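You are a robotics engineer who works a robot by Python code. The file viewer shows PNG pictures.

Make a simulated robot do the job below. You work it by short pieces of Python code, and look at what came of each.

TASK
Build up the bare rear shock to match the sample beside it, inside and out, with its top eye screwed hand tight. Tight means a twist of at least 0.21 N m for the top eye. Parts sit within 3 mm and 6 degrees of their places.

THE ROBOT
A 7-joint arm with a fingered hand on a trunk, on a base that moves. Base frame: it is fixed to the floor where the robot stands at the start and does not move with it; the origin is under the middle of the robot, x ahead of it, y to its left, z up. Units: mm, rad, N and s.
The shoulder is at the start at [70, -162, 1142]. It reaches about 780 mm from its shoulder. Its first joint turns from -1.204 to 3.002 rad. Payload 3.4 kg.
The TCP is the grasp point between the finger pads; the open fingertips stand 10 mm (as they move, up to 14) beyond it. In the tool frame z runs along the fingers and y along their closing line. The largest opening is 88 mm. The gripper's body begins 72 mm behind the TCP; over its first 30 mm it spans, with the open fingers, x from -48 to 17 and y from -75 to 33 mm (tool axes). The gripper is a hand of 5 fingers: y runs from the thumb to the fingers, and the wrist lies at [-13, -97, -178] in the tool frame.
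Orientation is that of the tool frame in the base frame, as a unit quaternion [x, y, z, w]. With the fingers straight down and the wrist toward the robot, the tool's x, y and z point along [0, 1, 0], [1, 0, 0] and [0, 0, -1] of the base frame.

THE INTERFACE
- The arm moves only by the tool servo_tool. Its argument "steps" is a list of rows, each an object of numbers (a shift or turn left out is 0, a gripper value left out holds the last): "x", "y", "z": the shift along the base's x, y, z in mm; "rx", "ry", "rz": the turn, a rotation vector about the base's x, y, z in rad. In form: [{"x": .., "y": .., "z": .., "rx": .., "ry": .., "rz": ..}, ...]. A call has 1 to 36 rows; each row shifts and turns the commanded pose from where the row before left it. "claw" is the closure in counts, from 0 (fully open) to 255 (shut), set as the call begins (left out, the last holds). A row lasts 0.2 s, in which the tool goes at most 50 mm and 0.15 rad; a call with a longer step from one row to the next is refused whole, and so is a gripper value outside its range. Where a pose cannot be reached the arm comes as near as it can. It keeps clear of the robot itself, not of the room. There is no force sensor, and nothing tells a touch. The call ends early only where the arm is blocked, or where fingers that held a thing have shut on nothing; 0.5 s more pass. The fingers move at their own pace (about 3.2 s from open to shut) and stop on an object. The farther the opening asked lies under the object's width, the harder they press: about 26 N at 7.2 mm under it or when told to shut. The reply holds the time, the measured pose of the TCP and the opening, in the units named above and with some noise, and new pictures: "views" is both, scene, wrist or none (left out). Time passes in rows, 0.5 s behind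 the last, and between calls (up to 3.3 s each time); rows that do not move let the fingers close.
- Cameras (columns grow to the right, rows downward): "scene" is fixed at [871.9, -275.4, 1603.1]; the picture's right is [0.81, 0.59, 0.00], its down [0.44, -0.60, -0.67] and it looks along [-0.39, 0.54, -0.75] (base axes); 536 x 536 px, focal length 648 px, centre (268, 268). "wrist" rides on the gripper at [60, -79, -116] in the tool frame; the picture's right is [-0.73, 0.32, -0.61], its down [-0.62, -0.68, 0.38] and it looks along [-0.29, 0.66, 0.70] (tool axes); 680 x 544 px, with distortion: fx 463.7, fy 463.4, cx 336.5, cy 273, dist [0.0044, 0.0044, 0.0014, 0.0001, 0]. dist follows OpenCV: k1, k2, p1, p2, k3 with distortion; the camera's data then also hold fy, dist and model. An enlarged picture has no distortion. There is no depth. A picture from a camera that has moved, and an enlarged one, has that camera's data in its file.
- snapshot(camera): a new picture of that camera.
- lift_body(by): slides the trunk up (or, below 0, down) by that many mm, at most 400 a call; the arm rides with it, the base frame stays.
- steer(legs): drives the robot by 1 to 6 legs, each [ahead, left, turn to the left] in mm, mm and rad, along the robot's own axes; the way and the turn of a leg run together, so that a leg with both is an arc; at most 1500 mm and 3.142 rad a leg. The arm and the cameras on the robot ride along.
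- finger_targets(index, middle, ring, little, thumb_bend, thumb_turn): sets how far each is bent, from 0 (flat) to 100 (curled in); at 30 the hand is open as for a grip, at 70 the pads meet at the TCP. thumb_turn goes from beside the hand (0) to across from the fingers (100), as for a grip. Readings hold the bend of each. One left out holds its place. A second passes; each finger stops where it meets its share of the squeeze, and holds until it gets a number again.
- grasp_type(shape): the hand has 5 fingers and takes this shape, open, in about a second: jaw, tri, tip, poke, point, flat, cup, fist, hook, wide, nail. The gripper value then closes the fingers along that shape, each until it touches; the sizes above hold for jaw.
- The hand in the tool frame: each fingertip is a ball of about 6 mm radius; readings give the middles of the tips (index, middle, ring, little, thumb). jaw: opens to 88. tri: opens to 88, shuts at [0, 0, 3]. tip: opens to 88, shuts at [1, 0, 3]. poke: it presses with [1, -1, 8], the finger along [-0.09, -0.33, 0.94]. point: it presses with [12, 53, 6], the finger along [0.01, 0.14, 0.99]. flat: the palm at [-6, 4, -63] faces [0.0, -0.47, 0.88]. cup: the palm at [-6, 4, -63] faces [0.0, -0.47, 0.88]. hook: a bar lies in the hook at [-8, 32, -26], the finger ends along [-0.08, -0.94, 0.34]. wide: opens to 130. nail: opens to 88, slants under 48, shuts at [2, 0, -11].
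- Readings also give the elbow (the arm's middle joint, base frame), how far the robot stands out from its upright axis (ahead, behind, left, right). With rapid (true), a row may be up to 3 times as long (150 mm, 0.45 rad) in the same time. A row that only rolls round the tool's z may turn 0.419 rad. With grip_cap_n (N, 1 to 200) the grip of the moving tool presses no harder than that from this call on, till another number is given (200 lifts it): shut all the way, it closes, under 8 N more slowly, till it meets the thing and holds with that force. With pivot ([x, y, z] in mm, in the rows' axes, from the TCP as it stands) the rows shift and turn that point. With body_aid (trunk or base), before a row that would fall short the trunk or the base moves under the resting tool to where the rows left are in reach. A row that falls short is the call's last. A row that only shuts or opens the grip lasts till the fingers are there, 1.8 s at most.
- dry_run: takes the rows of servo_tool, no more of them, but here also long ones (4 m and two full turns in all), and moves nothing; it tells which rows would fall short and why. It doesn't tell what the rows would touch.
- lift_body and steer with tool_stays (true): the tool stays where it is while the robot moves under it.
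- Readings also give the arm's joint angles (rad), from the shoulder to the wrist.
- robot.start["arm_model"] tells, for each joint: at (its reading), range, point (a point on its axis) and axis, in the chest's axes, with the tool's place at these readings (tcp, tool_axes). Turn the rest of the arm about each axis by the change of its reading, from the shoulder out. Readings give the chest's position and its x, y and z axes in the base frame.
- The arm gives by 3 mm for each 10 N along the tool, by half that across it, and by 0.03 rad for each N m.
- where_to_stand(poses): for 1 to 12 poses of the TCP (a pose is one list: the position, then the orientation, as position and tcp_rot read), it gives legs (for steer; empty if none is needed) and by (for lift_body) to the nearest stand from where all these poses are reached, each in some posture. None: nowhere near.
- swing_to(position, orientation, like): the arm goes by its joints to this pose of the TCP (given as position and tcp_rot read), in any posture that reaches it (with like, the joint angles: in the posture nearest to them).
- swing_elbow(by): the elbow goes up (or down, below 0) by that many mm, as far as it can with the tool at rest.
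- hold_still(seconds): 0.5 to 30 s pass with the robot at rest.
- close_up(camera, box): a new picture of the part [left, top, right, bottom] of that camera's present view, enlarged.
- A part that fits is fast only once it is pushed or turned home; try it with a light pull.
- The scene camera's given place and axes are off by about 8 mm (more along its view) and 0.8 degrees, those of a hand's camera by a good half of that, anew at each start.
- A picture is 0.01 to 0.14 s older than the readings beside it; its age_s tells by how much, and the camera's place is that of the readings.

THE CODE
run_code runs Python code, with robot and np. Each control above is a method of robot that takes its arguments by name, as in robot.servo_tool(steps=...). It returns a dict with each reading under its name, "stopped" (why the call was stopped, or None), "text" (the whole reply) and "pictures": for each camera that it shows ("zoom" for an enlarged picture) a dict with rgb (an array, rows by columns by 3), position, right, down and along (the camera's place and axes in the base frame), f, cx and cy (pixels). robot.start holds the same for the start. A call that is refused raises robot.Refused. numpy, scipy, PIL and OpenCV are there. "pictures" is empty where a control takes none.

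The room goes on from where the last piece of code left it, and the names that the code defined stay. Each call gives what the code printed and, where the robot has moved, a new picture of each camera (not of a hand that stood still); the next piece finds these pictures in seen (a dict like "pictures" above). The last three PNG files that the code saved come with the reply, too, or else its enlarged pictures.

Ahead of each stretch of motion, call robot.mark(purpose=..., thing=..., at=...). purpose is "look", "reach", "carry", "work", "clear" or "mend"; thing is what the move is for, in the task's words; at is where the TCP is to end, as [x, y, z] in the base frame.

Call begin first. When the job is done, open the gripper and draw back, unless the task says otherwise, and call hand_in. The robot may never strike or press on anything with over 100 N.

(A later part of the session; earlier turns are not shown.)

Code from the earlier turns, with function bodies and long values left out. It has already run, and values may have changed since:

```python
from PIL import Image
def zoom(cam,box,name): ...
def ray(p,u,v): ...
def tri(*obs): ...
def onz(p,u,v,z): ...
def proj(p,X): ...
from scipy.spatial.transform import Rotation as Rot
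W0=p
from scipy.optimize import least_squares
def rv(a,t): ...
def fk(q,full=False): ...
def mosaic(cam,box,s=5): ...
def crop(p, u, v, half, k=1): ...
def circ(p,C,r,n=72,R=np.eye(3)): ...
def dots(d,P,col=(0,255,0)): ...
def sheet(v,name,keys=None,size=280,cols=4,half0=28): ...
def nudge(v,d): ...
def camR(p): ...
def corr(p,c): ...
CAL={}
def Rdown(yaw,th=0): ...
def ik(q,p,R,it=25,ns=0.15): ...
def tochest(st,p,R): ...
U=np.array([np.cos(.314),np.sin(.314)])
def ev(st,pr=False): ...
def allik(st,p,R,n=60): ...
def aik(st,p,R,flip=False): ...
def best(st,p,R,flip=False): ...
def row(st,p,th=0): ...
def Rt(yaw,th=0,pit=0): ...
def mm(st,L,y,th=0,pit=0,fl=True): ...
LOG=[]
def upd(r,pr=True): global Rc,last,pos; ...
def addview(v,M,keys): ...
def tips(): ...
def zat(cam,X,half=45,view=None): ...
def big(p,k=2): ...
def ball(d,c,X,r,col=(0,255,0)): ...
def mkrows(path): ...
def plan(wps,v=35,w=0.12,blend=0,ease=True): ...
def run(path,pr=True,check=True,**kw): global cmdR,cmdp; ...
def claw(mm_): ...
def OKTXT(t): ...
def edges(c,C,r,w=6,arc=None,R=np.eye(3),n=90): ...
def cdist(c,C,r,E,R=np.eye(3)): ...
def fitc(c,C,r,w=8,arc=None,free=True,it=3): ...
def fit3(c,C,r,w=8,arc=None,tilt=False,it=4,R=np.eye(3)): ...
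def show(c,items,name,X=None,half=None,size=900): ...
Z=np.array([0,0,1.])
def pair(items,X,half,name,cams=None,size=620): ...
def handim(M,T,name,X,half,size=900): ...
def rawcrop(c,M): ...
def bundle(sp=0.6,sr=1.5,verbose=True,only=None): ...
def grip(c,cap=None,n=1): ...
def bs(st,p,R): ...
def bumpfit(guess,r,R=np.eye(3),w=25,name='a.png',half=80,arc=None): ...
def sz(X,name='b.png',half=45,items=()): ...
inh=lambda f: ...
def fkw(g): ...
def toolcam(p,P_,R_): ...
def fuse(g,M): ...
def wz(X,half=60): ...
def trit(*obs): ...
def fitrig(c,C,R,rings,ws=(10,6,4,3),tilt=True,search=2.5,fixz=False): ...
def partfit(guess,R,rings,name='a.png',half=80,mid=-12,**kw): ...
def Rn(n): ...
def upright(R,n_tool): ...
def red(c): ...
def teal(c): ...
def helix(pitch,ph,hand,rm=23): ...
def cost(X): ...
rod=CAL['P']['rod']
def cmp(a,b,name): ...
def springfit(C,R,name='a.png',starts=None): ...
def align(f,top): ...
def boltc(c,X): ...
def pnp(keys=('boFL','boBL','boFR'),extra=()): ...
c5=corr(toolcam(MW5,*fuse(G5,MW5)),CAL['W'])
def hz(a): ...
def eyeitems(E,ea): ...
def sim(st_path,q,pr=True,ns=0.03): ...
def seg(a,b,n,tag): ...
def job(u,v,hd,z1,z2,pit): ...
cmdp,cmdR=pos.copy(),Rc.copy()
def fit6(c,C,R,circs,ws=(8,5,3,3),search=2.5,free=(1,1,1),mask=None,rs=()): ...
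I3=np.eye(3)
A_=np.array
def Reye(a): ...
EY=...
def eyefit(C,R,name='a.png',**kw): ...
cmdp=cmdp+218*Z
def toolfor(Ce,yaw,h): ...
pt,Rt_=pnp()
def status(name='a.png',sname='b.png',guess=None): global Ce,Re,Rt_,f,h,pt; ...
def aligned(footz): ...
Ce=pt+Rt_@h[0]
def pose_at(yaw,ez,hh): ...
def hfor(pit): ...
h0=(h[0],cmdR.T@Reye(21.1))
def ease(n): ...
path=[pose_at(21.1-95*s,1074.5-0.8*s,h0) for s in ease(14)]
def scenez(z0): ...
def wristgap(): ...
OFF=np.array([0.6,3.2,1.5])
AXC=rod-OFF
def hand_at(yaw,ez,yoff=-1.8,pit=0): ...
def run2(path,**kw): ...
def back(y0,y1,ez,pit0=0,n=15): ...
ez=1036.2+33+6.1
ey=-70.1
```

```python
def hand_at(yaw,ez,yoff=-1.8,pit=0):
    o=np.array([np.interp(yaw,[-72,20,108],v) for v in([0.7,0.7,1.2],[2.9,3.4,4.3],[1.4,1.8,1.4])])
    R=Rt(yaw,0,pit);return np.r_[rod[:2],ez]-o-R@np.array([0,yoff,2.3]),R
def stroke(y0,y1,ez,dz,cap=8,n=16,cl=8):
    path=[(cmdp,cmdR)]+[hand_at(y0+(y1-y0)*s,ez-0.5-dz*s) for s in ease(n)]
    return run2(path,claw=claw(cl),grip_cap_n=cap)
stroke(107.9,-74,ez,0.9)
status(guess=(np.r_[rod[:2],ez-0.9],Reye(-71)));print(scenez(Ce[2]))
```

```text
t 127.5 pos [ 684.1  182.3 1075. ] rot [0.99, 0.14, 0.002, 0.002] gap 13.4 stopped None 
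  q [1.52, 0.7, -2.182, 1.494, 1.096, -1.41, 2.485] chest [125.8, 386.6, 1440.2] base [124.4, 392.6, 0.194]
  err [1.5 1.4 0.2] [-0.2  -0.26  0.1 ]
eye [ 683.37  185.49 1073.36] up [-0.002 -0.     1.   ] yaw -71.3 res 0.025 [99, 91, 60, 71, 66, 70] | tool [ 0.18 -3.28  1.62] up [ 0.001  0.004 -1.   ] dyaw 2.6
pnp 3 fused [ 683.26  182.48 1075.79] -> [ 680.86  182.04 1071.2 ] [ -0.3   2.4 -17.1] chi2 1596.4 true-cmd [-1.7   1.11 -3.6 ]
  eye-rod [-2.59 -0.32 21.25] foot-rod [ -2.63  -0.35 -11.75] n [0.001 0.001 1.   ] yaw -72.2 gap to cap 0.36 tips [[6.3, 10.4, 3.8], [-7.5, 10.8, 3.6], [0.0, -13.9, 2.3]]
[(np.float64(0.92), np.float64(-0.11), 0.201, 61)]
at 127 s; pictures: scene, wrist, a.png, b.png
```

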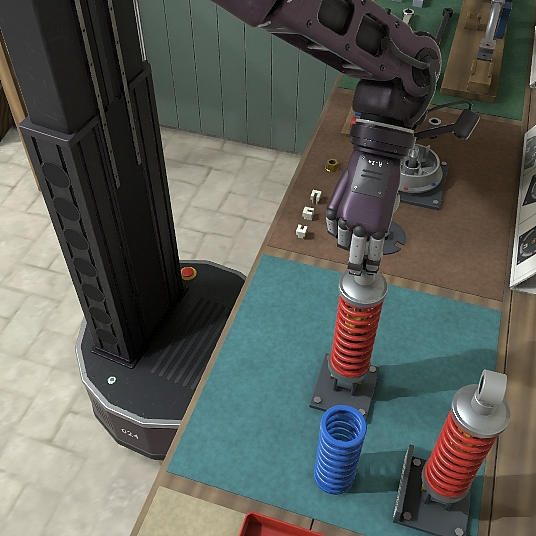

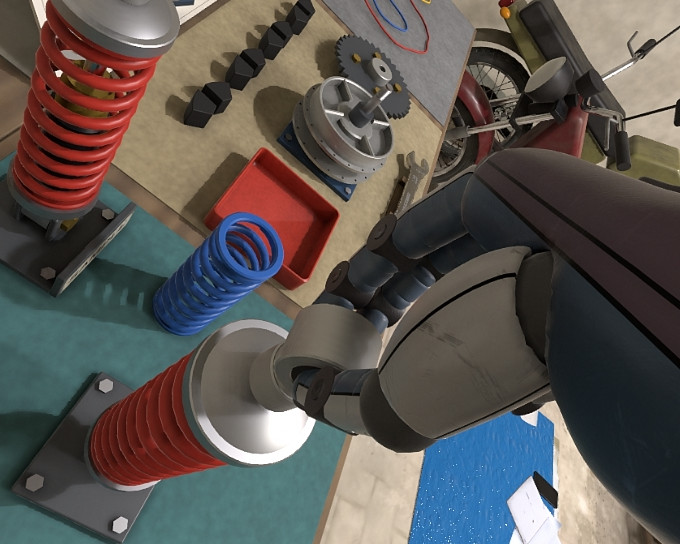

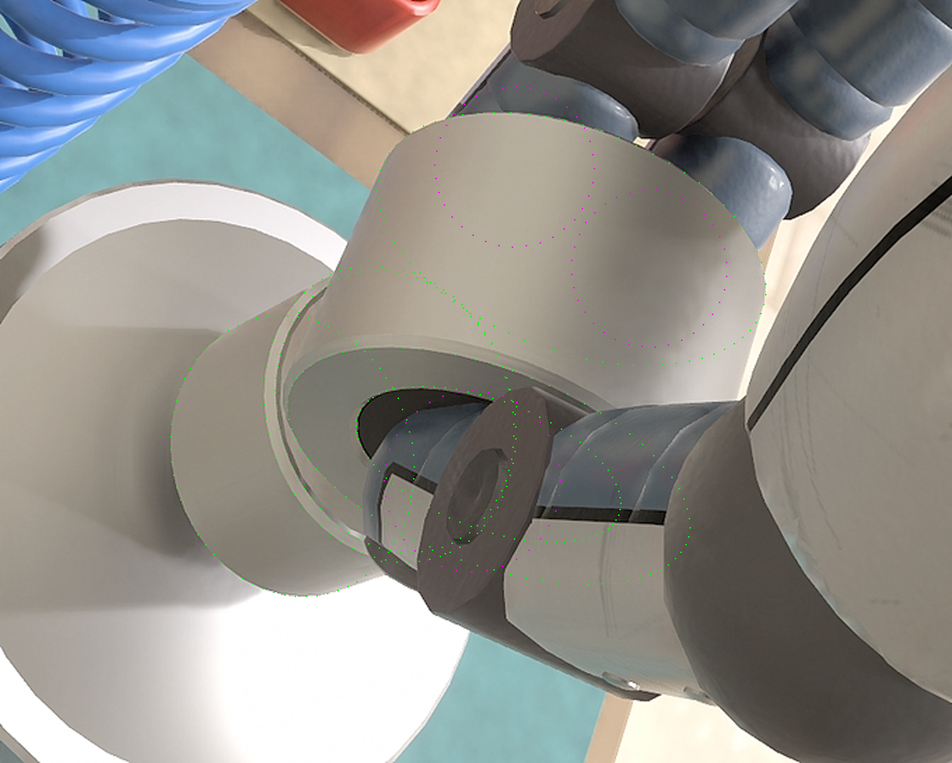

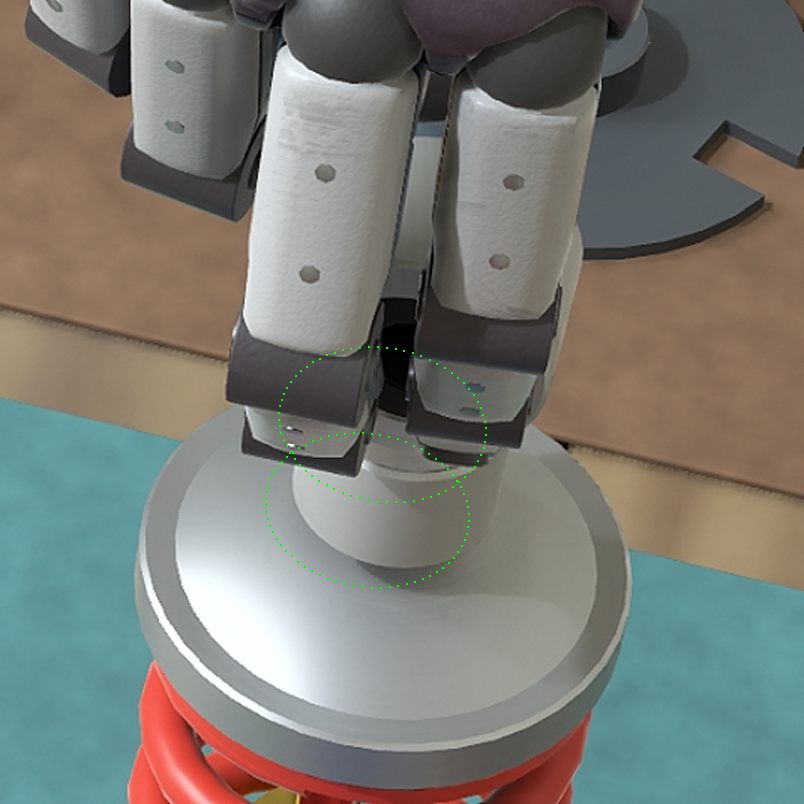

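```python
print(scenez(ez-0.9),scenez(ez-0.5))
```

```text
[(np.float64(5.45), np.float64(0.05), 0.037, 82)] [(np.float64(5.45), np.float64(0.04), 0.033, 83)]
at 127 s; pictures: 530_zoom.png, 531_zoom.png
```

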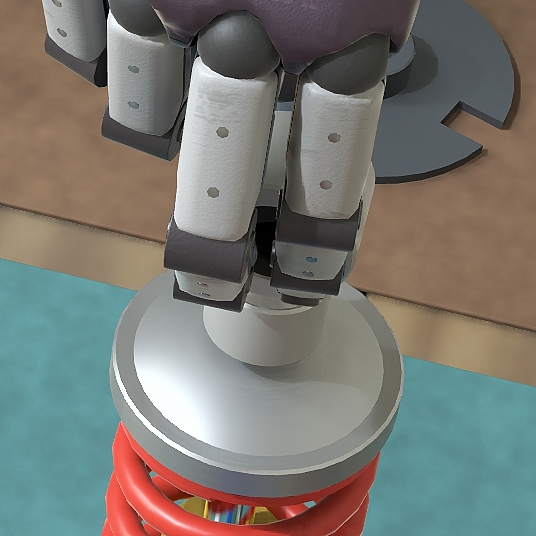

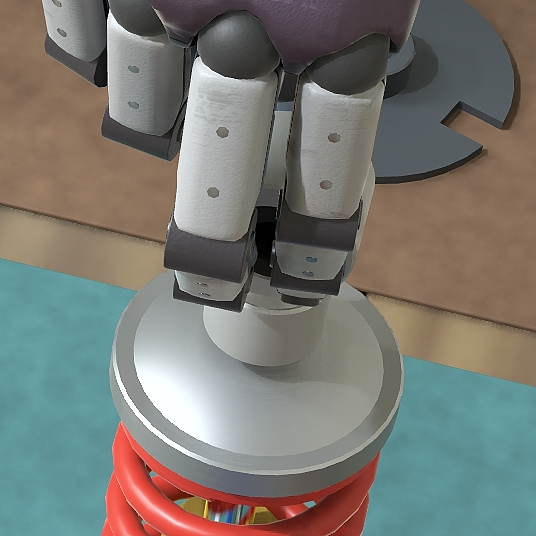

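```python
def hand_at(yaw,ez,yoff=-1.8,pit=0):
    o=np.array([np.interp(yaw,[-72,20,108],v) for v in([0.6,0.7,1.2],[1.9,3.2,4.3],[1.3,1.8,1.4])])
    R=Rt(yaw,0,pit);return np.r_[rod[:2],ez]-o-R@np.array([0,yoff,2.3]),R
import io,contextlib
def quiet(fn,*a,**k):
    with contextlib.redirect_stdout(io.StringIO()): return fn(*a,**k)
def eyenow(yaw,gap0,name=None):
    f=quiet(eyefit,pos+Rc@[0,-2,2],Reye(yaw),rs=[[0,0,a] for a in(-.1,-.05,.05,.1,.15,.2)],name=name)
    y=float(np.degrees(np.arctan2(f[1][1,1],f[1][0,1])));g=scenez(1069.2+gap0)[0]
    print('t',last['clock'],'hand',round(float(np.degrees(np.arctan2(Rc[1,1],Rc[0,1]))),1),'eye yaw',round(y,1),'tool',(Rc.T@(f[0]-pos)).round(1),'up',f[1][:2,2],'res',round(f[2],3),'gap',np.array(g),'open',last['finger_gap'],'q',last['joint angles'])
    return y,float(g[0])
gap=5.45;ey=-71.3;hy=-74.
def cycle():
    global gap,ey,hy
    h1=ey+180-1.5
    quiet(back,hy,h1,1069.2+gap,n=13);y,g=eyenow(ey+180,gap)
    assert abs(y-ey-180)<3 and abs(g-gap)<0.1
    quiet(stroke,h1,-74,1069.2+gap,0.62,n=15);hy=-74.
    ey,g=eyenow(-71,gap-0.62,'a.png');dg=gap-g;gap=g
    assert abs(ey+71)<4 and abs(dg-0.62)<0.12
for k in range(3):cycle()
```

```text
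t 132.6 hand 107.4 eye yaw 108.8 tool [-0.4 -1.3  2.2] up [-0.001 -0.002] res 0.026 gap [ 5.44   0.05   0.107 83.   ] open 47.1 q [1.262, 0.799, -1.759, 0.773, 2.382, -1.306, -1.957]
t 137.5 hand -73.9 eye yaw -70.5 tool [-0.6 -1.5  1.2] up [-0.     0.001] res 0.024 gap [ 4.83   0.04   0.033 82.   ] open 14.1 q [1.513, 0.702, -2.166, 1.491, 1.094, -1.417, 2.48]
t 142.4 hand 108.3 eye yaw 109.6 tool [-0.2 -1.9  2.7] up [0.001 0.   ] res 0.025 gap [ 4.84  0.07  0.05 82.  ] open 46.3 q [1.225, 0.798, -1.667, 0.763, 2.316, -1.337, -1.955]
t 147.5 hand -73.9 eye yaw -71.7 tool [-0.4 -2.   1.2] up [0.    0.001] res 0.025 gap [ 4.19   0.03   0.048 82.   ] open 15.5 q [1.515, 0.702, -2.169, 1.491, 1.096, -1.414, 2.48]
t 152.4 hand 106.8 eye yaw 108.2 tool [-0.  -1.3  2.4] up [-0.    -0.001] res 0.026 gap [ 4.22  0.04  0.15 80.  ] open 46.1 q [1.241, 0.799, -1.709, 0.771, 2.347, -1.312, -1.937]
t 157.6 hand -73.8 eye yaw -70.3 tool [-0.1 -2.1  1.8] up [-0.003  0.   ] res 0.025 gap [ 3.56   0.06   0.043 84.   ] open 14.6 q [1.513, 0.7, -2.169, 1.492, 1.093, -1.417, 2.482]
at 158 s; pictures: scene, wrist, a.png
```

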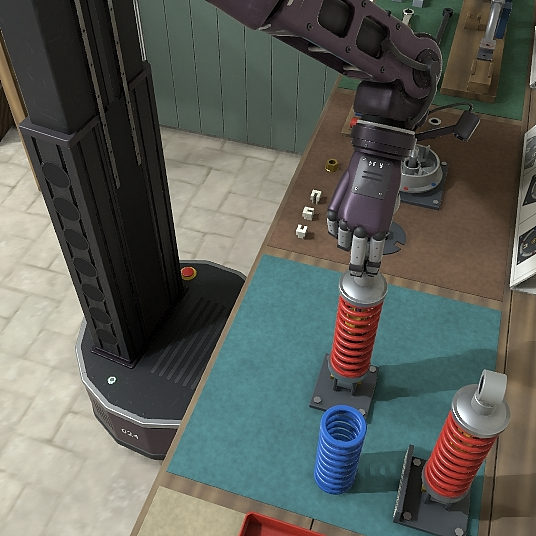

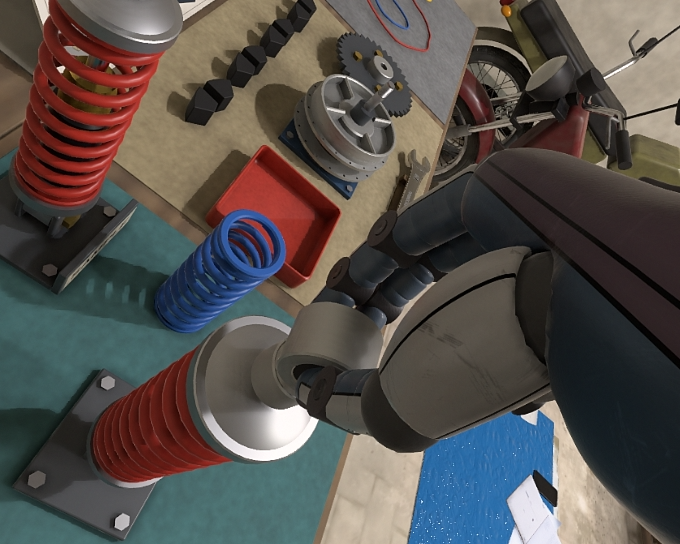

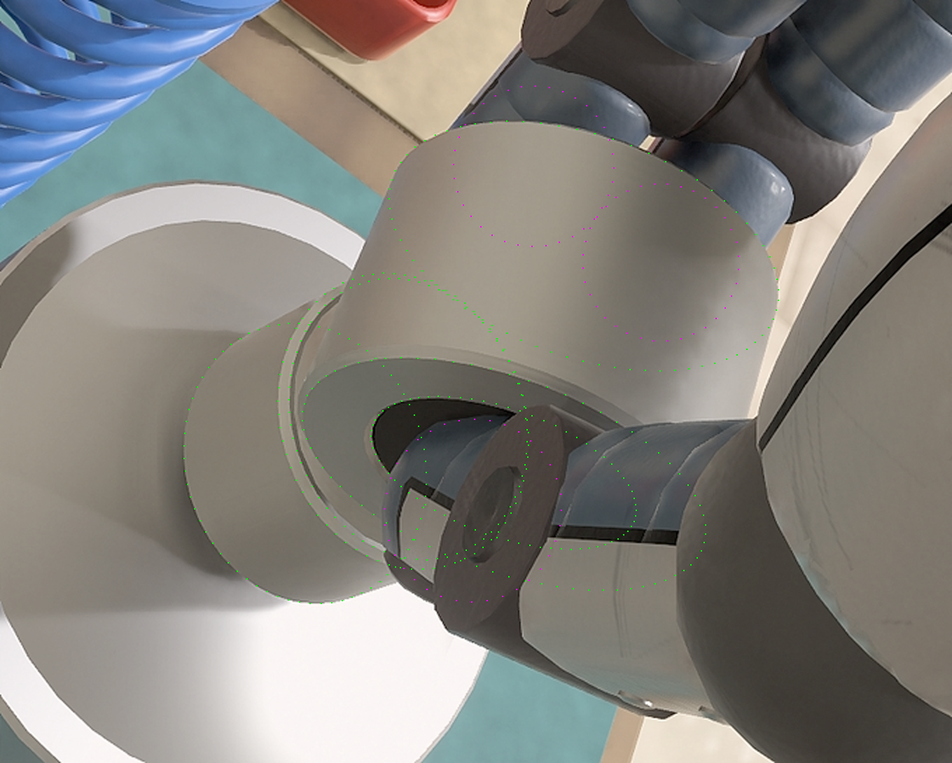

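```python
for k in range(3):cycle()
# sample: eye foot relative to its cap, from the close wrist view
a=fitrig(c5,[857.7,115.4,1036.],np.eye(3),[(-6,27.37,(20,170)),(-6.7,28.0,(20,170)),(-14,28.0,(20,170))],tilt=False,ws=(3,3,3),search=1.0,fixz=True);print(a[0],a[2:])
b=fit6(c5,np.r_[a[0][:2],a[0][2]+33.1],Reye(18),[EY[0],EY[1],(A_([0,0,-17.6]),I3,11.5,(20,160))],free=(0,0,1),search=1.,ws=(3,3,3));print(b[0],b[2:],np.degrees(np.arctan2(b[1][1,1],b[1][0,1])))
o,d_=ray(c5,*proj(c5,b[0])[0]);t=((a[0]-o)[:2]@d_[:2])/(d_[:2]@d_[:2]);print('sample gap',(o+t*d_-a[0])-33*Z)
```

```text
t 162.5 hand 108.6 eye yaw 109.5 tool [-0.1 -1.3  2.7] up [ 0.002 -0.002] res 0.026 gap [ 3.55   0.06   0.092 79.   ] open 47.4 q [1.22, 0.785, -1.658, 0.742, 2.304, -1.349, -1.962]
t 167.6 hand -73.7 eye yaw -71.6 tool [-0.2 -1.4  2.2] up [ 0. -0.] res 0.024 gap [ 2.93   0.07   0.038 83.   ] open 12.9 q [1.513, 0.7, -2.173, 1.494, 1.091, -1.414, 2.487]
t 172.5 hand 107.2 eye yaw 108.4 tool [-0.8 -2.1  2.3] up [-0.001 -0.   ] res 0.026 gap [ 2.95   0.06   0.053 82.   ] open 46.8 q [1.23, 0.801, -1.691, 0.773, 2.332, -1.314, -1.941]
t 177.7 hand -73.8 eye yaw -72.1 tool [-0.7 -1.9  1.5] up [-0.001  0.002] res 0.024 gap [ 2.32   0.04   0.037 84.   ] open 13.3 q [1.508, 0.698, -2.168, 1.485, 1.093, -1.415, 2.478]
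t 182.3 hand 106.8 eye yaw 108.0 tool [ 0.3 -1.9  2.4] up [ 0.001 -0.002] res 0.025 gap [ 2.33   0.05   0.091 82.   ] open 47.1 q [1.222, 0.803, -1.67, 0.773, 2.323, -1.314, -1.934]
t 187.4 hand -73.4 eye yaw -72.7 tool [ 0.  -1.7  1.5] up [-0.003  0.002] res 0.025 gap [ 1.71   0.05   0.046 84.   ] open 13.4 q [1.489, 0.705, -2.14, 1.487, 1.07, -1.422, 2.475]
[ 857.474  115.348 1036.   ] (0.06809022032398104, [60, 63, 61])
[ 857.76   115.307 1068.741] (0.03621925231163581, [174, 180, 52]) 17.93283441083112
sample gap [ 0.007  0.027 -0.134]
at 187 s; pictures: scene, wrist, a.png
```

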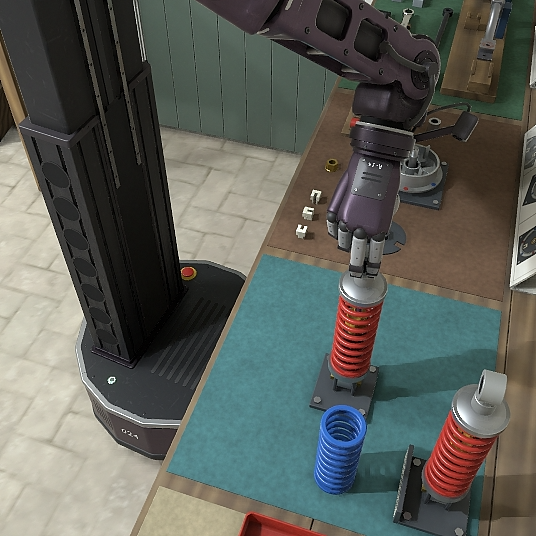

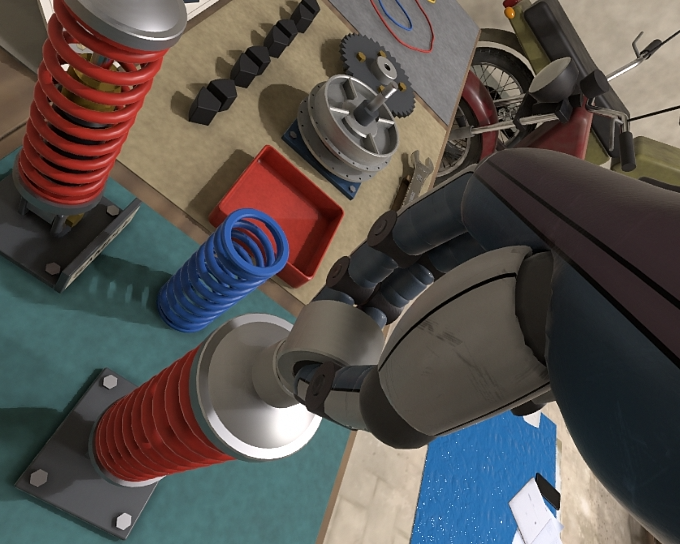

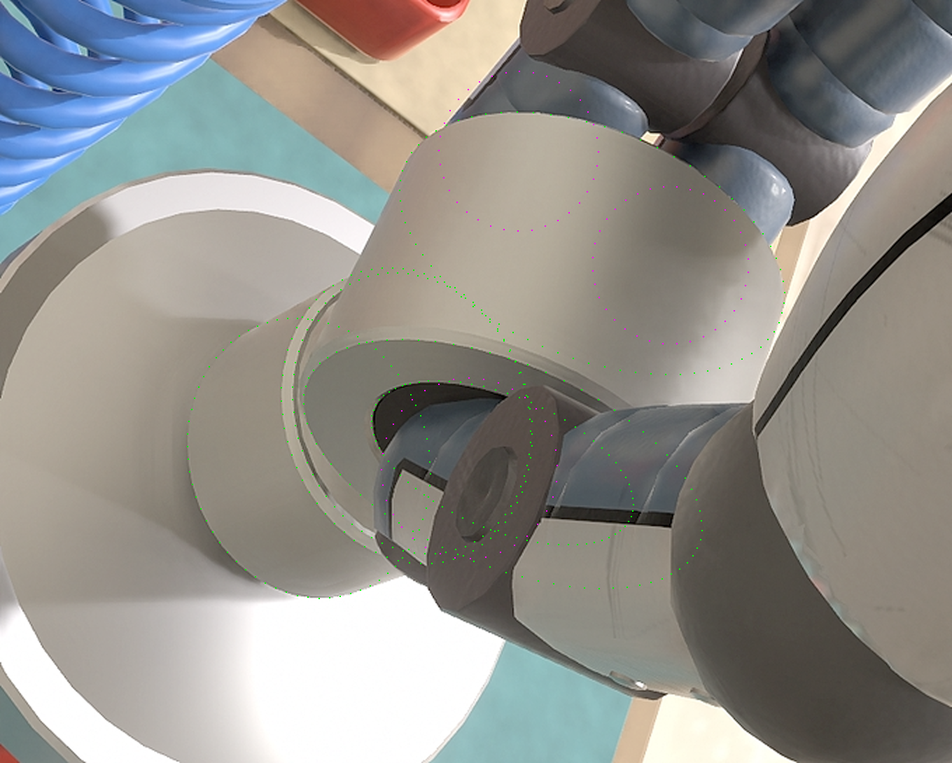

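```python
for k in range(2):cycle()
```

```text
t 192.2 hand 106.1 eye yaw 106.8 tool [ 0.1 -2.2  3.2] up [-0.001  0.   ] res 0.025 gap [ 1.71  0.05  0.05 84.  ] open 46.6 q [1.236, 0.808, -1.705, 0.785, 2.347, -1.295, -1.927]
t 197.2 hand -74.0 eye yaw -70.9 tool [-0.6 -2.7  2.1] up [ 0.001 -0.   ] res 0.025 gap [ 0.99   0.14   0.106 84.   ] open 11.9 q [1.497, 0.696, -2.161, 1.477, 1.086, -1.415, 2.48]
t 202.0 hand 107.6 eye yaw 108.5 tool [ 0.2 -2.3  2.4] up [-0.    -0.003] res 0.025 gap [ 1.1    0.06   0.098 79.   ] open 47.4 q [1.239, 0.791, -1.728, 0.756, 2.368, -1.311, -1.969]
Traceback (most recent call last):
  File "code86", line 2, in <module>
    for k in range(2):cycle()
                      ~~~~~^^
  File "code84", line 18, in cycle
    assert abs(y-ey-180)<3 and abs(g-gap)<0.1
           ^^^^^^^^^^^^^^^^^^^^^^^^^^^^^^^^^^
AssertionError
at 202 s; pictures: scene, wrist, a.png
```

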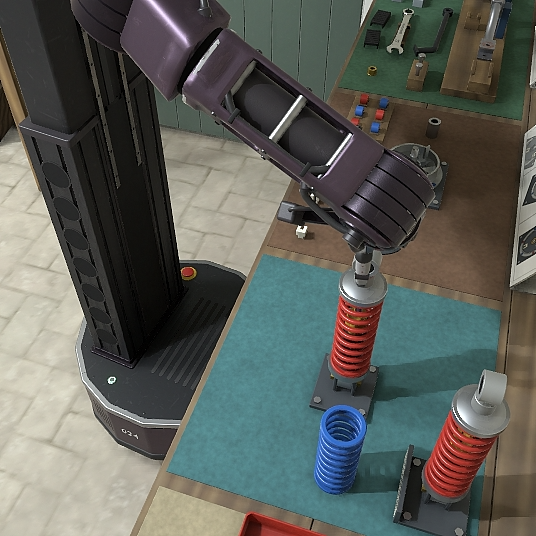

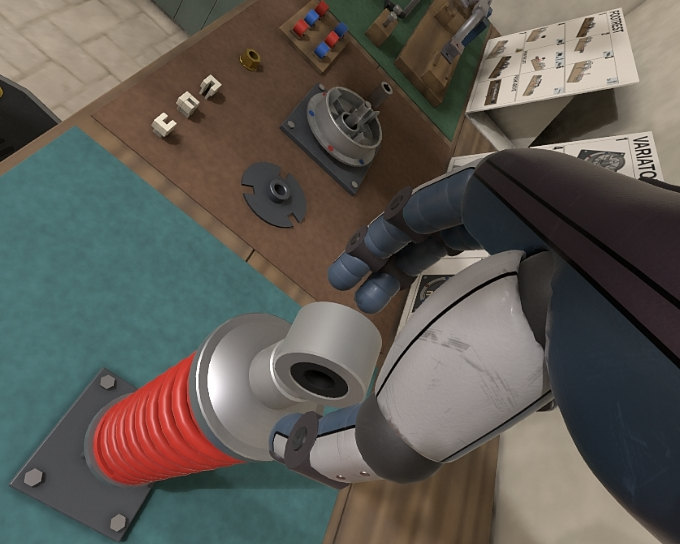

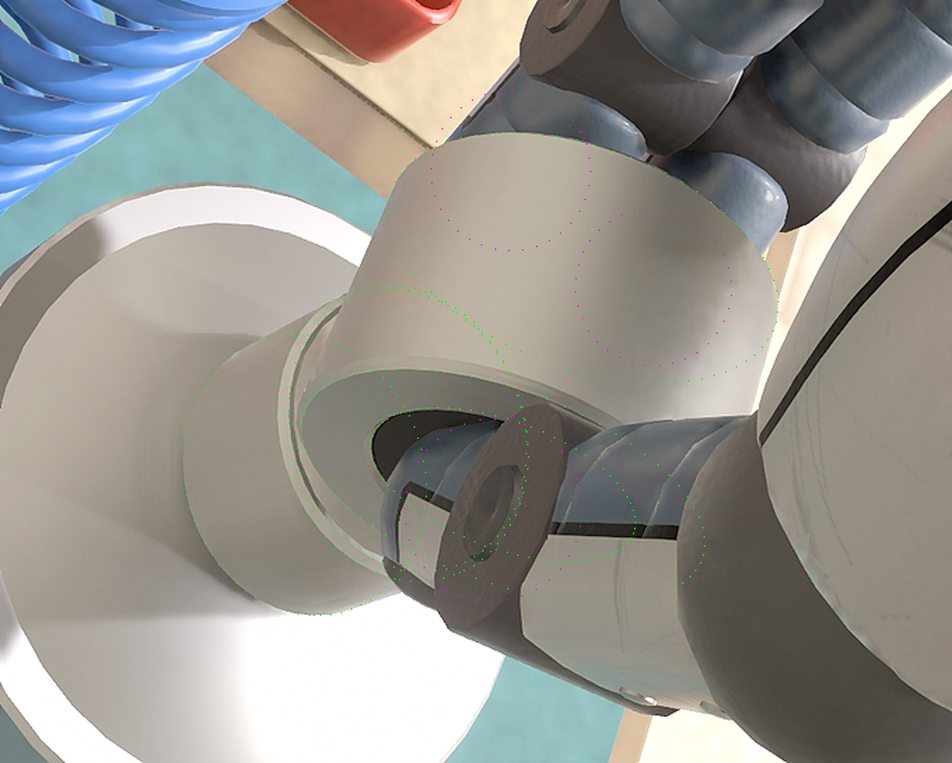

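```python
gap=1.09
quiet(stroke,107.6,-74,1069.2+gap,0.62,n=15);hy=-74.
ey,g=eyenow(-71,0.46,'a.png');print(last['fingertips'])
```

```text
t 207.5 hand -74.0 eye yaw -74.2 tool [-0.2 -1.9  1.5] up [-0.002  0.004] res 0.025 gap [ 0.21   0.1    0.134 84.   ] open 13.0 q [1.491, 0.702, -2.143, 1.482, 1.075, -1.428, 2.48]
[[8.3, 11.1, 3.4], [-8.0, 11.5, 3.4], [-21.2, -4.0, -54.7], [-30.4, -5.2, -59.8], [0.3, -12.9, 1.9]]
at 208 s; pictures: scene, wrist, a.png
```

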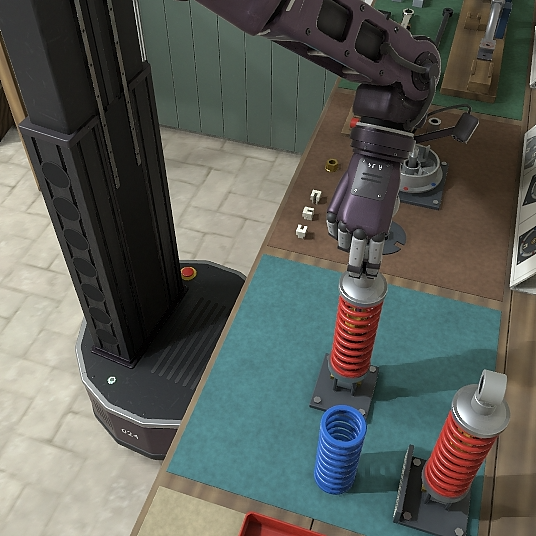

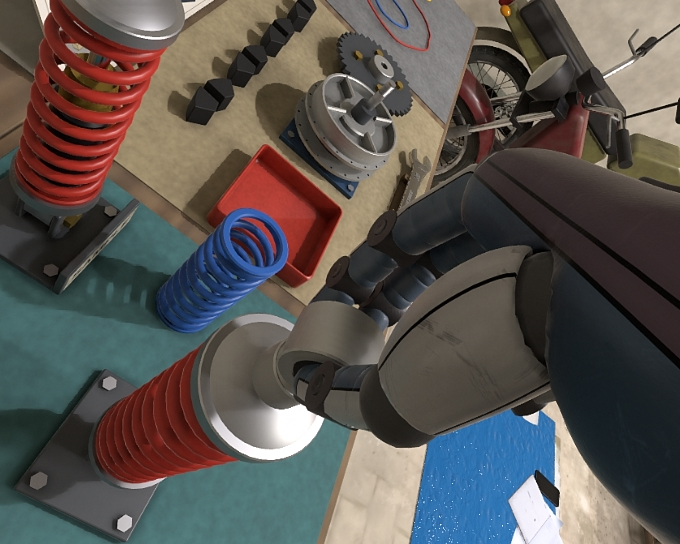

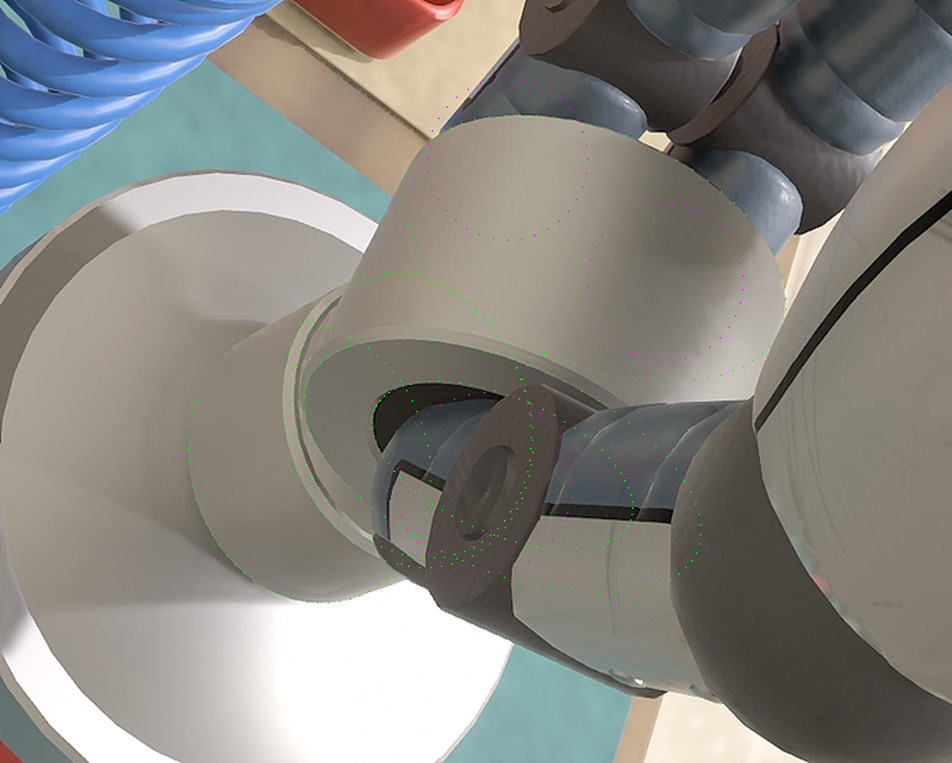

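```python
gap=0.45;h1=ey+180-1.0
quiet(back,hy,h1,1069.2+gap,n=13);y,g=eyenow(ey+180,gap)
assert abs(y-ey-180)<3
path=[(cmdp,cmdR)]+[hand_at(h1+(24-h1)*s,1069.2+gap-0.3-0.28*s) for s in ease(10)]
run2(path,claw=claw(4),grip_cap_n=26);hy=24.
ey,g=eyenow(27,0.15,'a.png');print(last['fingertips'])
```

```text
t 211.4 hand 36.2 eye yaw 105.7 tool [-0.  -1.7  2.2] up [-0. -0.] res 0.02 gap [ 0.44   0.06   0.049 81.   ] open 47.1 q [1.735, 0.976, -2.576, 1.557, 1.445, -0.066, 0.298]
t 214.7 pos [ 684.7  191.2 1069.4] rot [0.923, 0.385, 0.0, 0.003] gap 15.5 stopped None 
  q [1.267, 0.897, -1.819, 1.665, 0.668, -1.358, 2.049] chest [126.6, 390.0, 1438.7] base [124.4, 392.7, 0.194]
  err [ 1.   8.2 -0.2] [ -0.2   -0.31 -68.72]
t 214.7 hand -44.7 eye yaw 29.4 tool [-3.3 -1.4  7.7] up [ 0.014 -0.018] res 0.118 gap [ 0.03   0.11   0.075 79.   ] open 15.5 q [1.267, 0.897, -1.819, 1.665, 0.668, -1.358, 2.049]
[[6.3, 4.0, 0.1], [-5.4, 18.6, 4.1], [-20.5, -4.1, -54.0], [-31.4, -5.3, -59.3], [-5.5, -15.7, 1.3]]
at 215 s; pictures: scene, wrist, a.png
```

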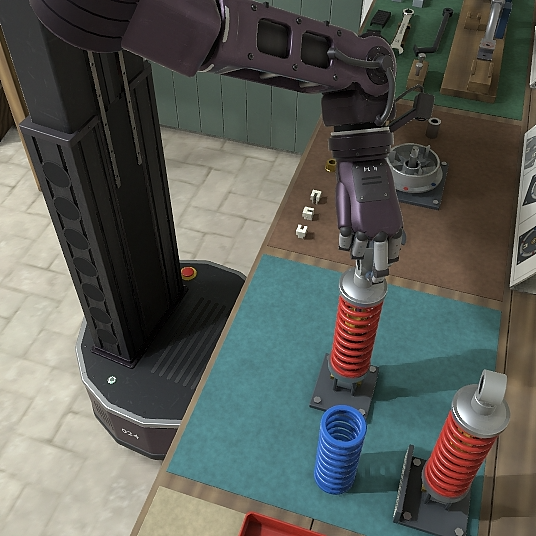

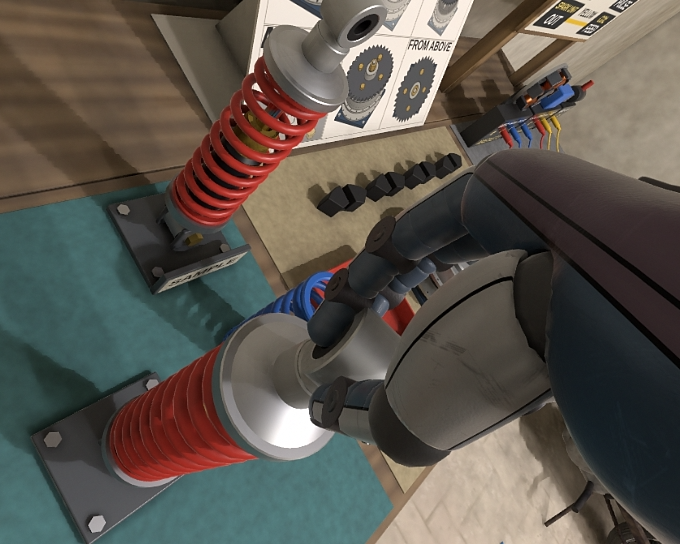

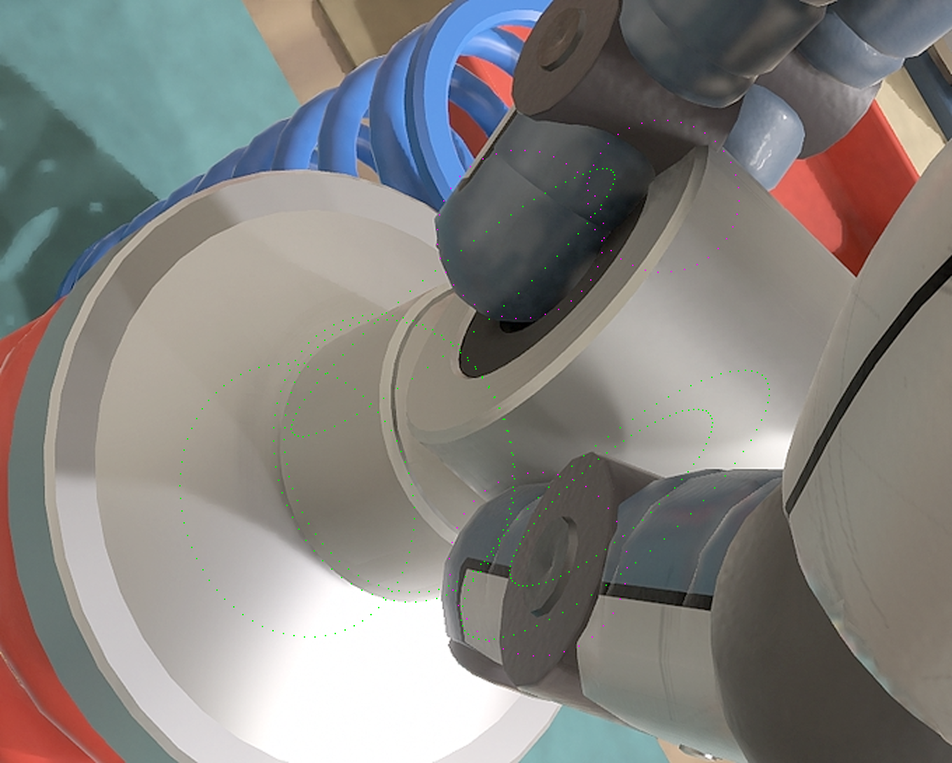

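```python
print(LOG[-2]['text'][-330:]);print(LOG[-2]['position']);print(LOG[-1]['text'][-150:])
robot.mark(purpose='mend',thing='top eye',at=[float(rod[0]),float(rod[1]),1071.5])
grip(claw(50))
cs=sz(rod+15*Z,half=40)
Image.fromarray(big(wz(rod+12*Z,85),1.5)['rgb']).save('a.png')
```

```text
0.0 mm and 0.052 rad)
joints allow a turn about the tool's z of: [0.0, 0.0]
trunk travel left (down, up): [-926.0, 14.0]
robot x, y, heading: [124.4, 392.6, 0.194]
stands out: [567.0, 261.0, 261.0, 484.0]
chest position: [126.8, 387.1, 1439.7]
chest axes: [[0.981, 0.194, -0.0007], [-0.194, 0.981, 0.0022], [0.0011, -0.002, 1.0]]
[683.7, 185.6, 1070.7]
.0, 261.0, 261.0, 456.0]
chest position: [126.6, 390.0, 1438.7]
chest axes: [[0.9809, 0.1943, -0.0014], [-0.1943, 0.9809, 0.0], [0.0014, 0.0002, 1.0]]
t 217.0 pos [ 686.7  186.4 1069.3] rot [0.922, 0.387, -0.004, 0.003] gap 49.5 stopped None 
  q [1.276, 0.901, -1.82, 1.662, 0.677, -1.358, 2.032] chest [126.2, 386.7, 1438.9] base [124.4, 392.7, 0.194]
  tips [[7.7, 30.5, 2.9], [-6.1, 32.1, 4.2], [-21.1, -4.9, -47.0], [-31.2, -6.8, -52.3], [-0.2, -32.0, 2.5]] [47.0, 47.0, 95.0, 96.0, 48.0, 100.0]
at 217 s; pictures: scene, wrist, b.png, a.png
```

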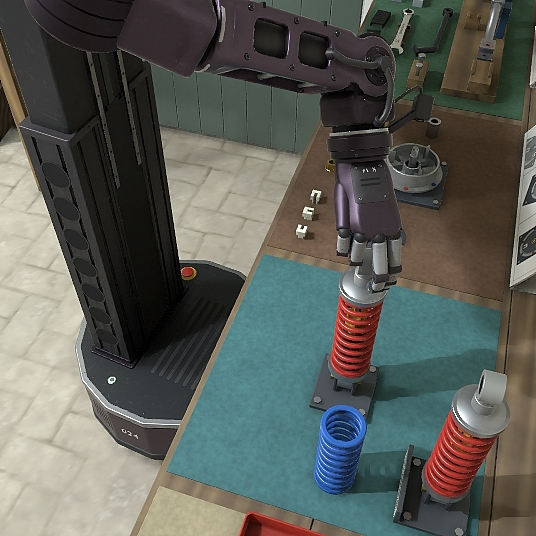

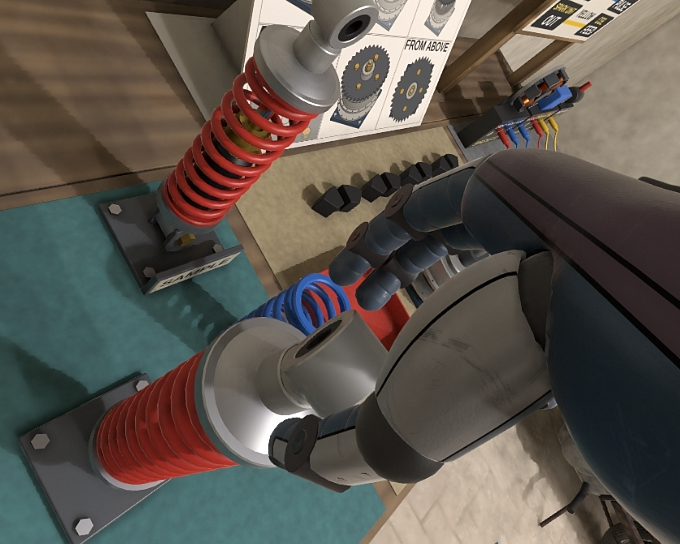

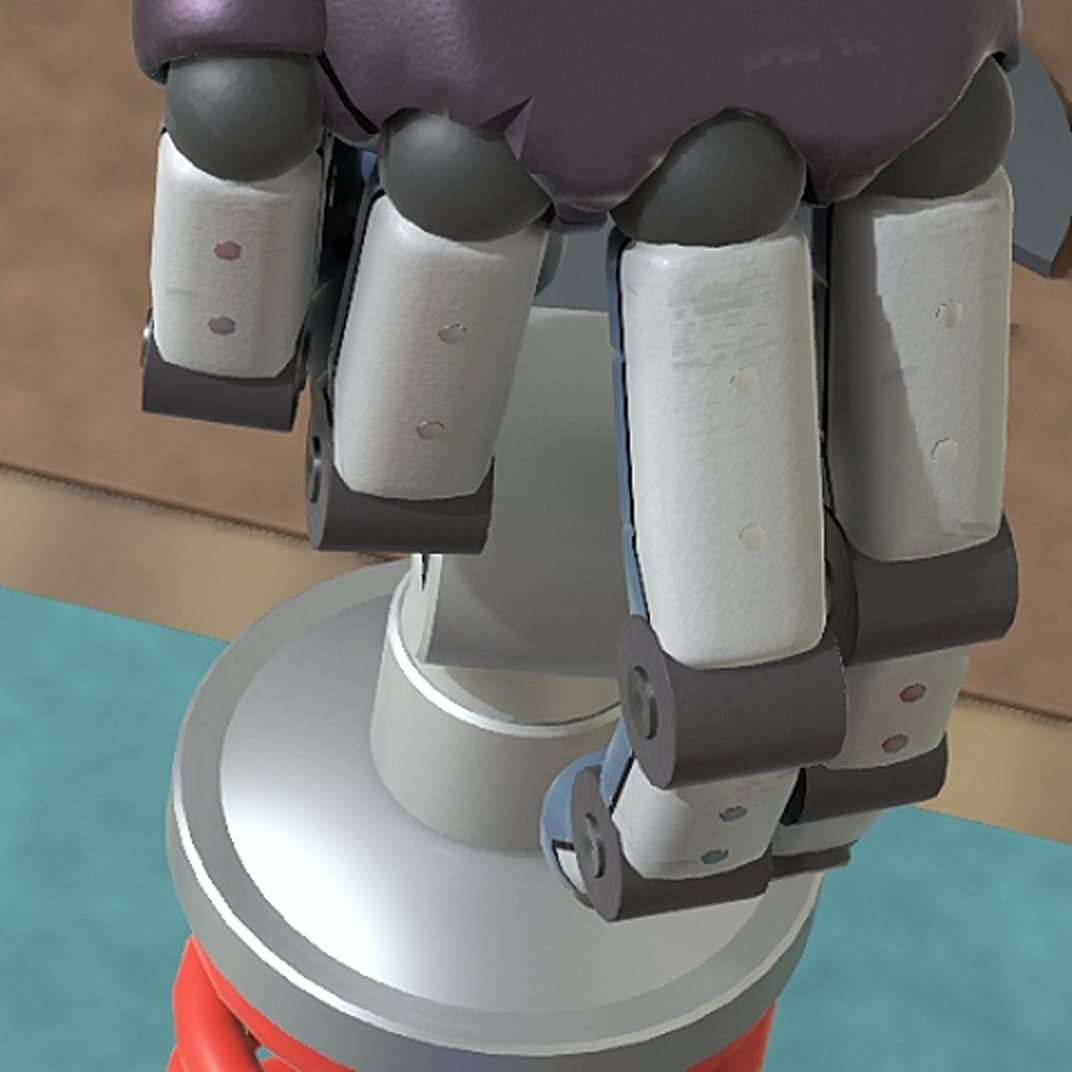

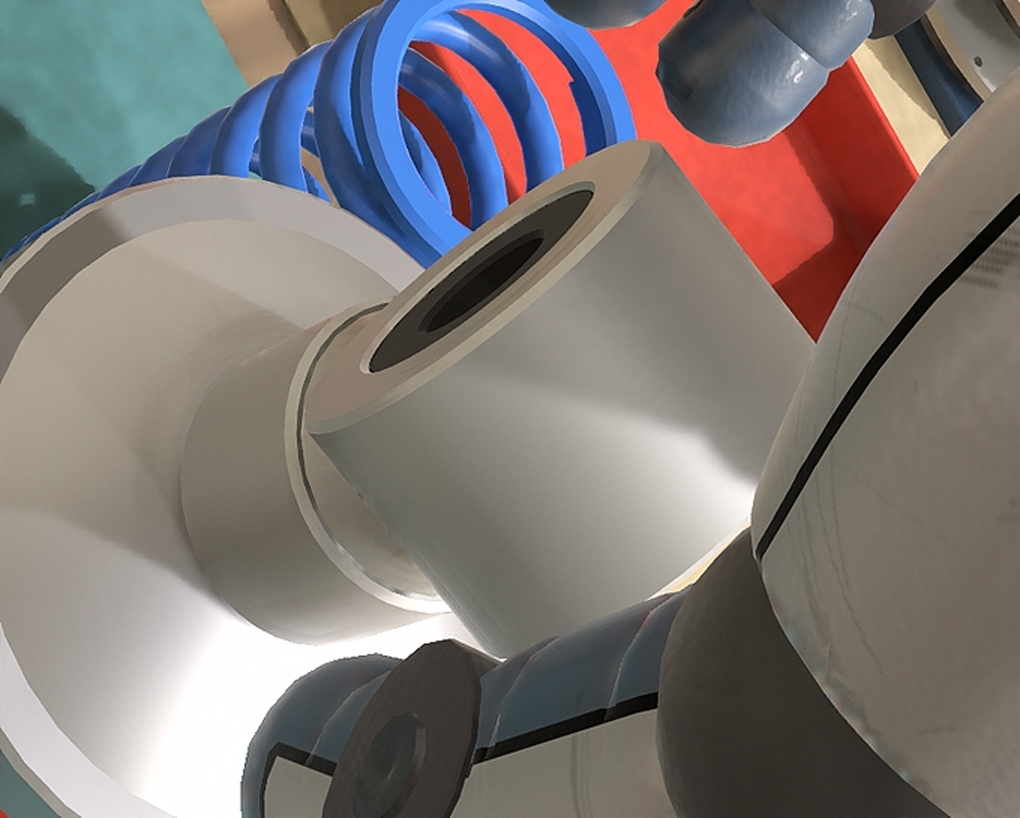

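```python
f=eyefit(np.r_[rod[:2],1069.4],Reye(210),rs=[[0,0,a] for a in(-.15,-.1,-.05,.05,.1,.15)],name=None);h=inh(f)
ey=float(np.degrees(np.arctan2(f[1][1,1],f[1][0,1])))%180;print(ey)
assert f[2]<0.06 and 15<ey<45
true=np.r_[rod[:2],1069.4]-Rc@h[0];print(true,pos)
hy=float(np.degrees(np.arctan2(Rc[1,1],Rc[0,1])))
cmdp=true-[0.63,2.3,1.45];cmdR=Rc.copy()
def runc(path,**kw):
    r=run(path,**kw)
    assert Rot.from_matrix(Rc@cmdR.T).magnitude()<0.04,r['text']
    return r
gap=0.2
path=[hand_at(hy+(ey-1-hy)*s,1069.2+gap,-1.8*s**3) for s in ease(11)]
runc(path,claw=claw(44));hy=ey-1
ey,g=eyenow(ey,gap,'a.png')
```

```text
eye [ 682.55  186.15 1067.34] up [ 0.003 -0.002  1.   ] yaw -150.4 res 0.025 [169, 135, 23, 70, 72, 72] | tool [-3.07 -2.79  1.98] up [-0.009  0.006 -1.   ] dyaw -105.9
29.61275546087876
[ 686.915  185.814 1071.357] [ 686.7  186.4 1069.3]
t 219.6 pos [ 684.   185.1 1069.6] rot [0.51, 0.86, 0.0, -0.002] gap 43.1 stopped None 
  q [1.527, 1.093, -2.215, 1.597, 1.031, -0.288, 0.658] chest [126.3, 386.4, 1438.9] base [124.4, 392.6, 0.194]
  err [ 0.4  2.  -0.3] [0.12 0.2  0.05]
t 219.6 hand 28.7 eye yaw 29.9 tool [ 0.8 -1.6  1. ] up [-0.     0.001] res 0.025 gap [ 0.17   0.06   0.084 80.   ] open 43.1 q [1.527, 1.093, -2.215, 1.597, 1.031, -0.288, 0.658]
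at 220 s; pictures: scene, wrist, a.png
```

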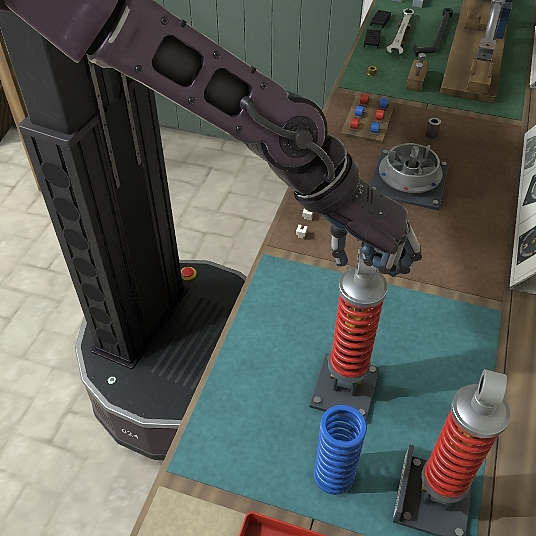

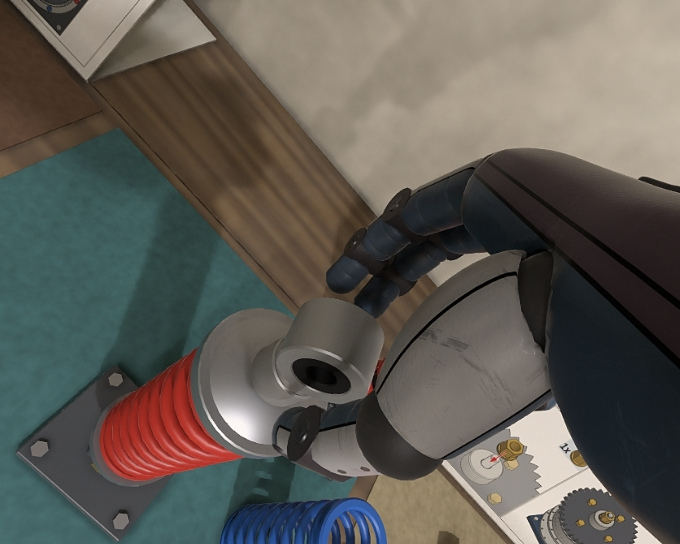

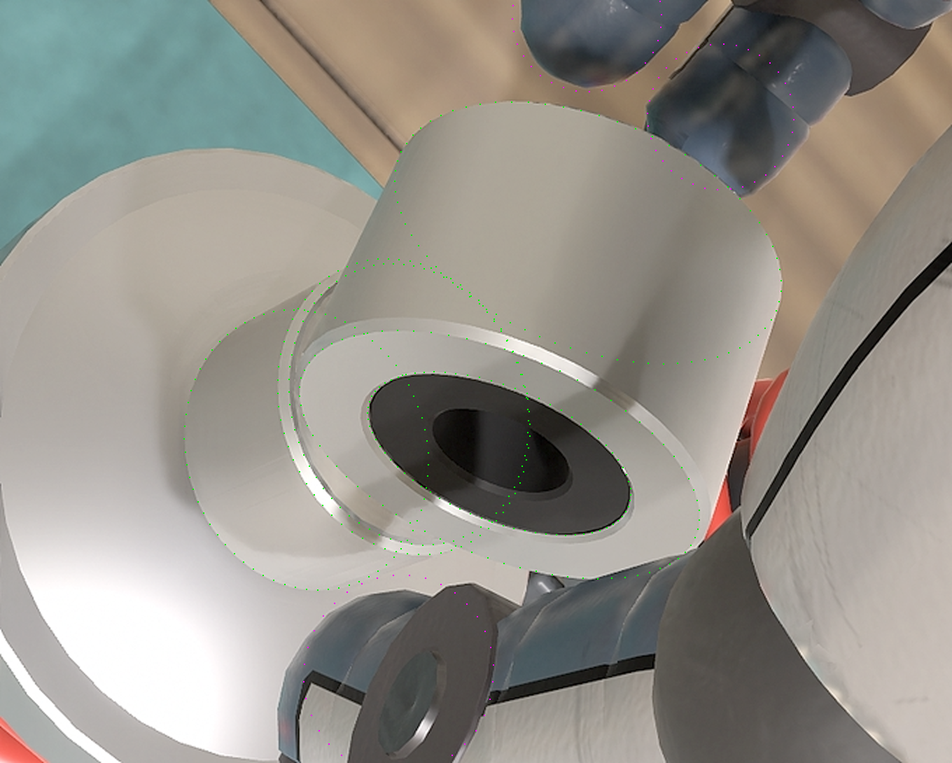

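```python
ADJ=cmdR@[0.8,0.2,-1.0]
def hp(y):
    p,R=hand_at(y,1069.4);return p+ADJ,R
robot.mark(purpose='work',thing='top eye',at=[float(rod[0]),float(rod[1]),1071.5])
quiet(runc,[hp(hy),hp(hy),hp(hy)],claw=claw(3),grip_cap_n=26)
def look(guess):
    f=quiet(eyefit,pos+Rc@[0,-1.8,2],Reye(guess),rs=[[0,0,a] for a in(-.2,-.15,-.1,-.05,.05,.1,.15,.2)],name='a.png')
    y=float(np.degrees(np.arctan2(f[1][1,1],f[1][0,1])));hh=float(np.degrees(np.arctan2(Rc[1,1],Rc[0,1])))
    print('t',last['clock'],'cmd',round(hy,1),'hand',round(hh,1),'eye',round(y,1),'lag',round(y-hh,1),'tool',(Rc.T@(f[0]-pos)).round(1),'res',round(f[2],3),'open',last['finger_gap'],[last['fingertips'][i] for i in(0,1,4)]);return y
ey=look(30)
def turn(d,n=4):
    global hy,ey
    quiet(runc,[hp(hy-d*(i+1)/n) for i in range(n)]);hy-=d;ey=look(ey-d/2)
turn(14)
```

```text
t 220.6 cmd 28.6 hand 28.7 eye 29.8 lag 1.1 tool [ 0.3 -1.8  2.8] res 0.025 open 21.5 [[6.3, 14.9, 3.2], [-7.6, 13.8, 3.5], [0.1, -17.0, 1.5]]
t 222.2 cmd 14.6 hand 14.3 eye 8.8 lag -5.4 tool [ 2.5 -2.   1.4] res 0.026 open 11.1 [[11.1, 11.5, 3.2], [-13.7, 11.1, 3.0], [4.0, -12.5, 2.3]]
at 222 s; pictures: scene, wrist, a.png
```

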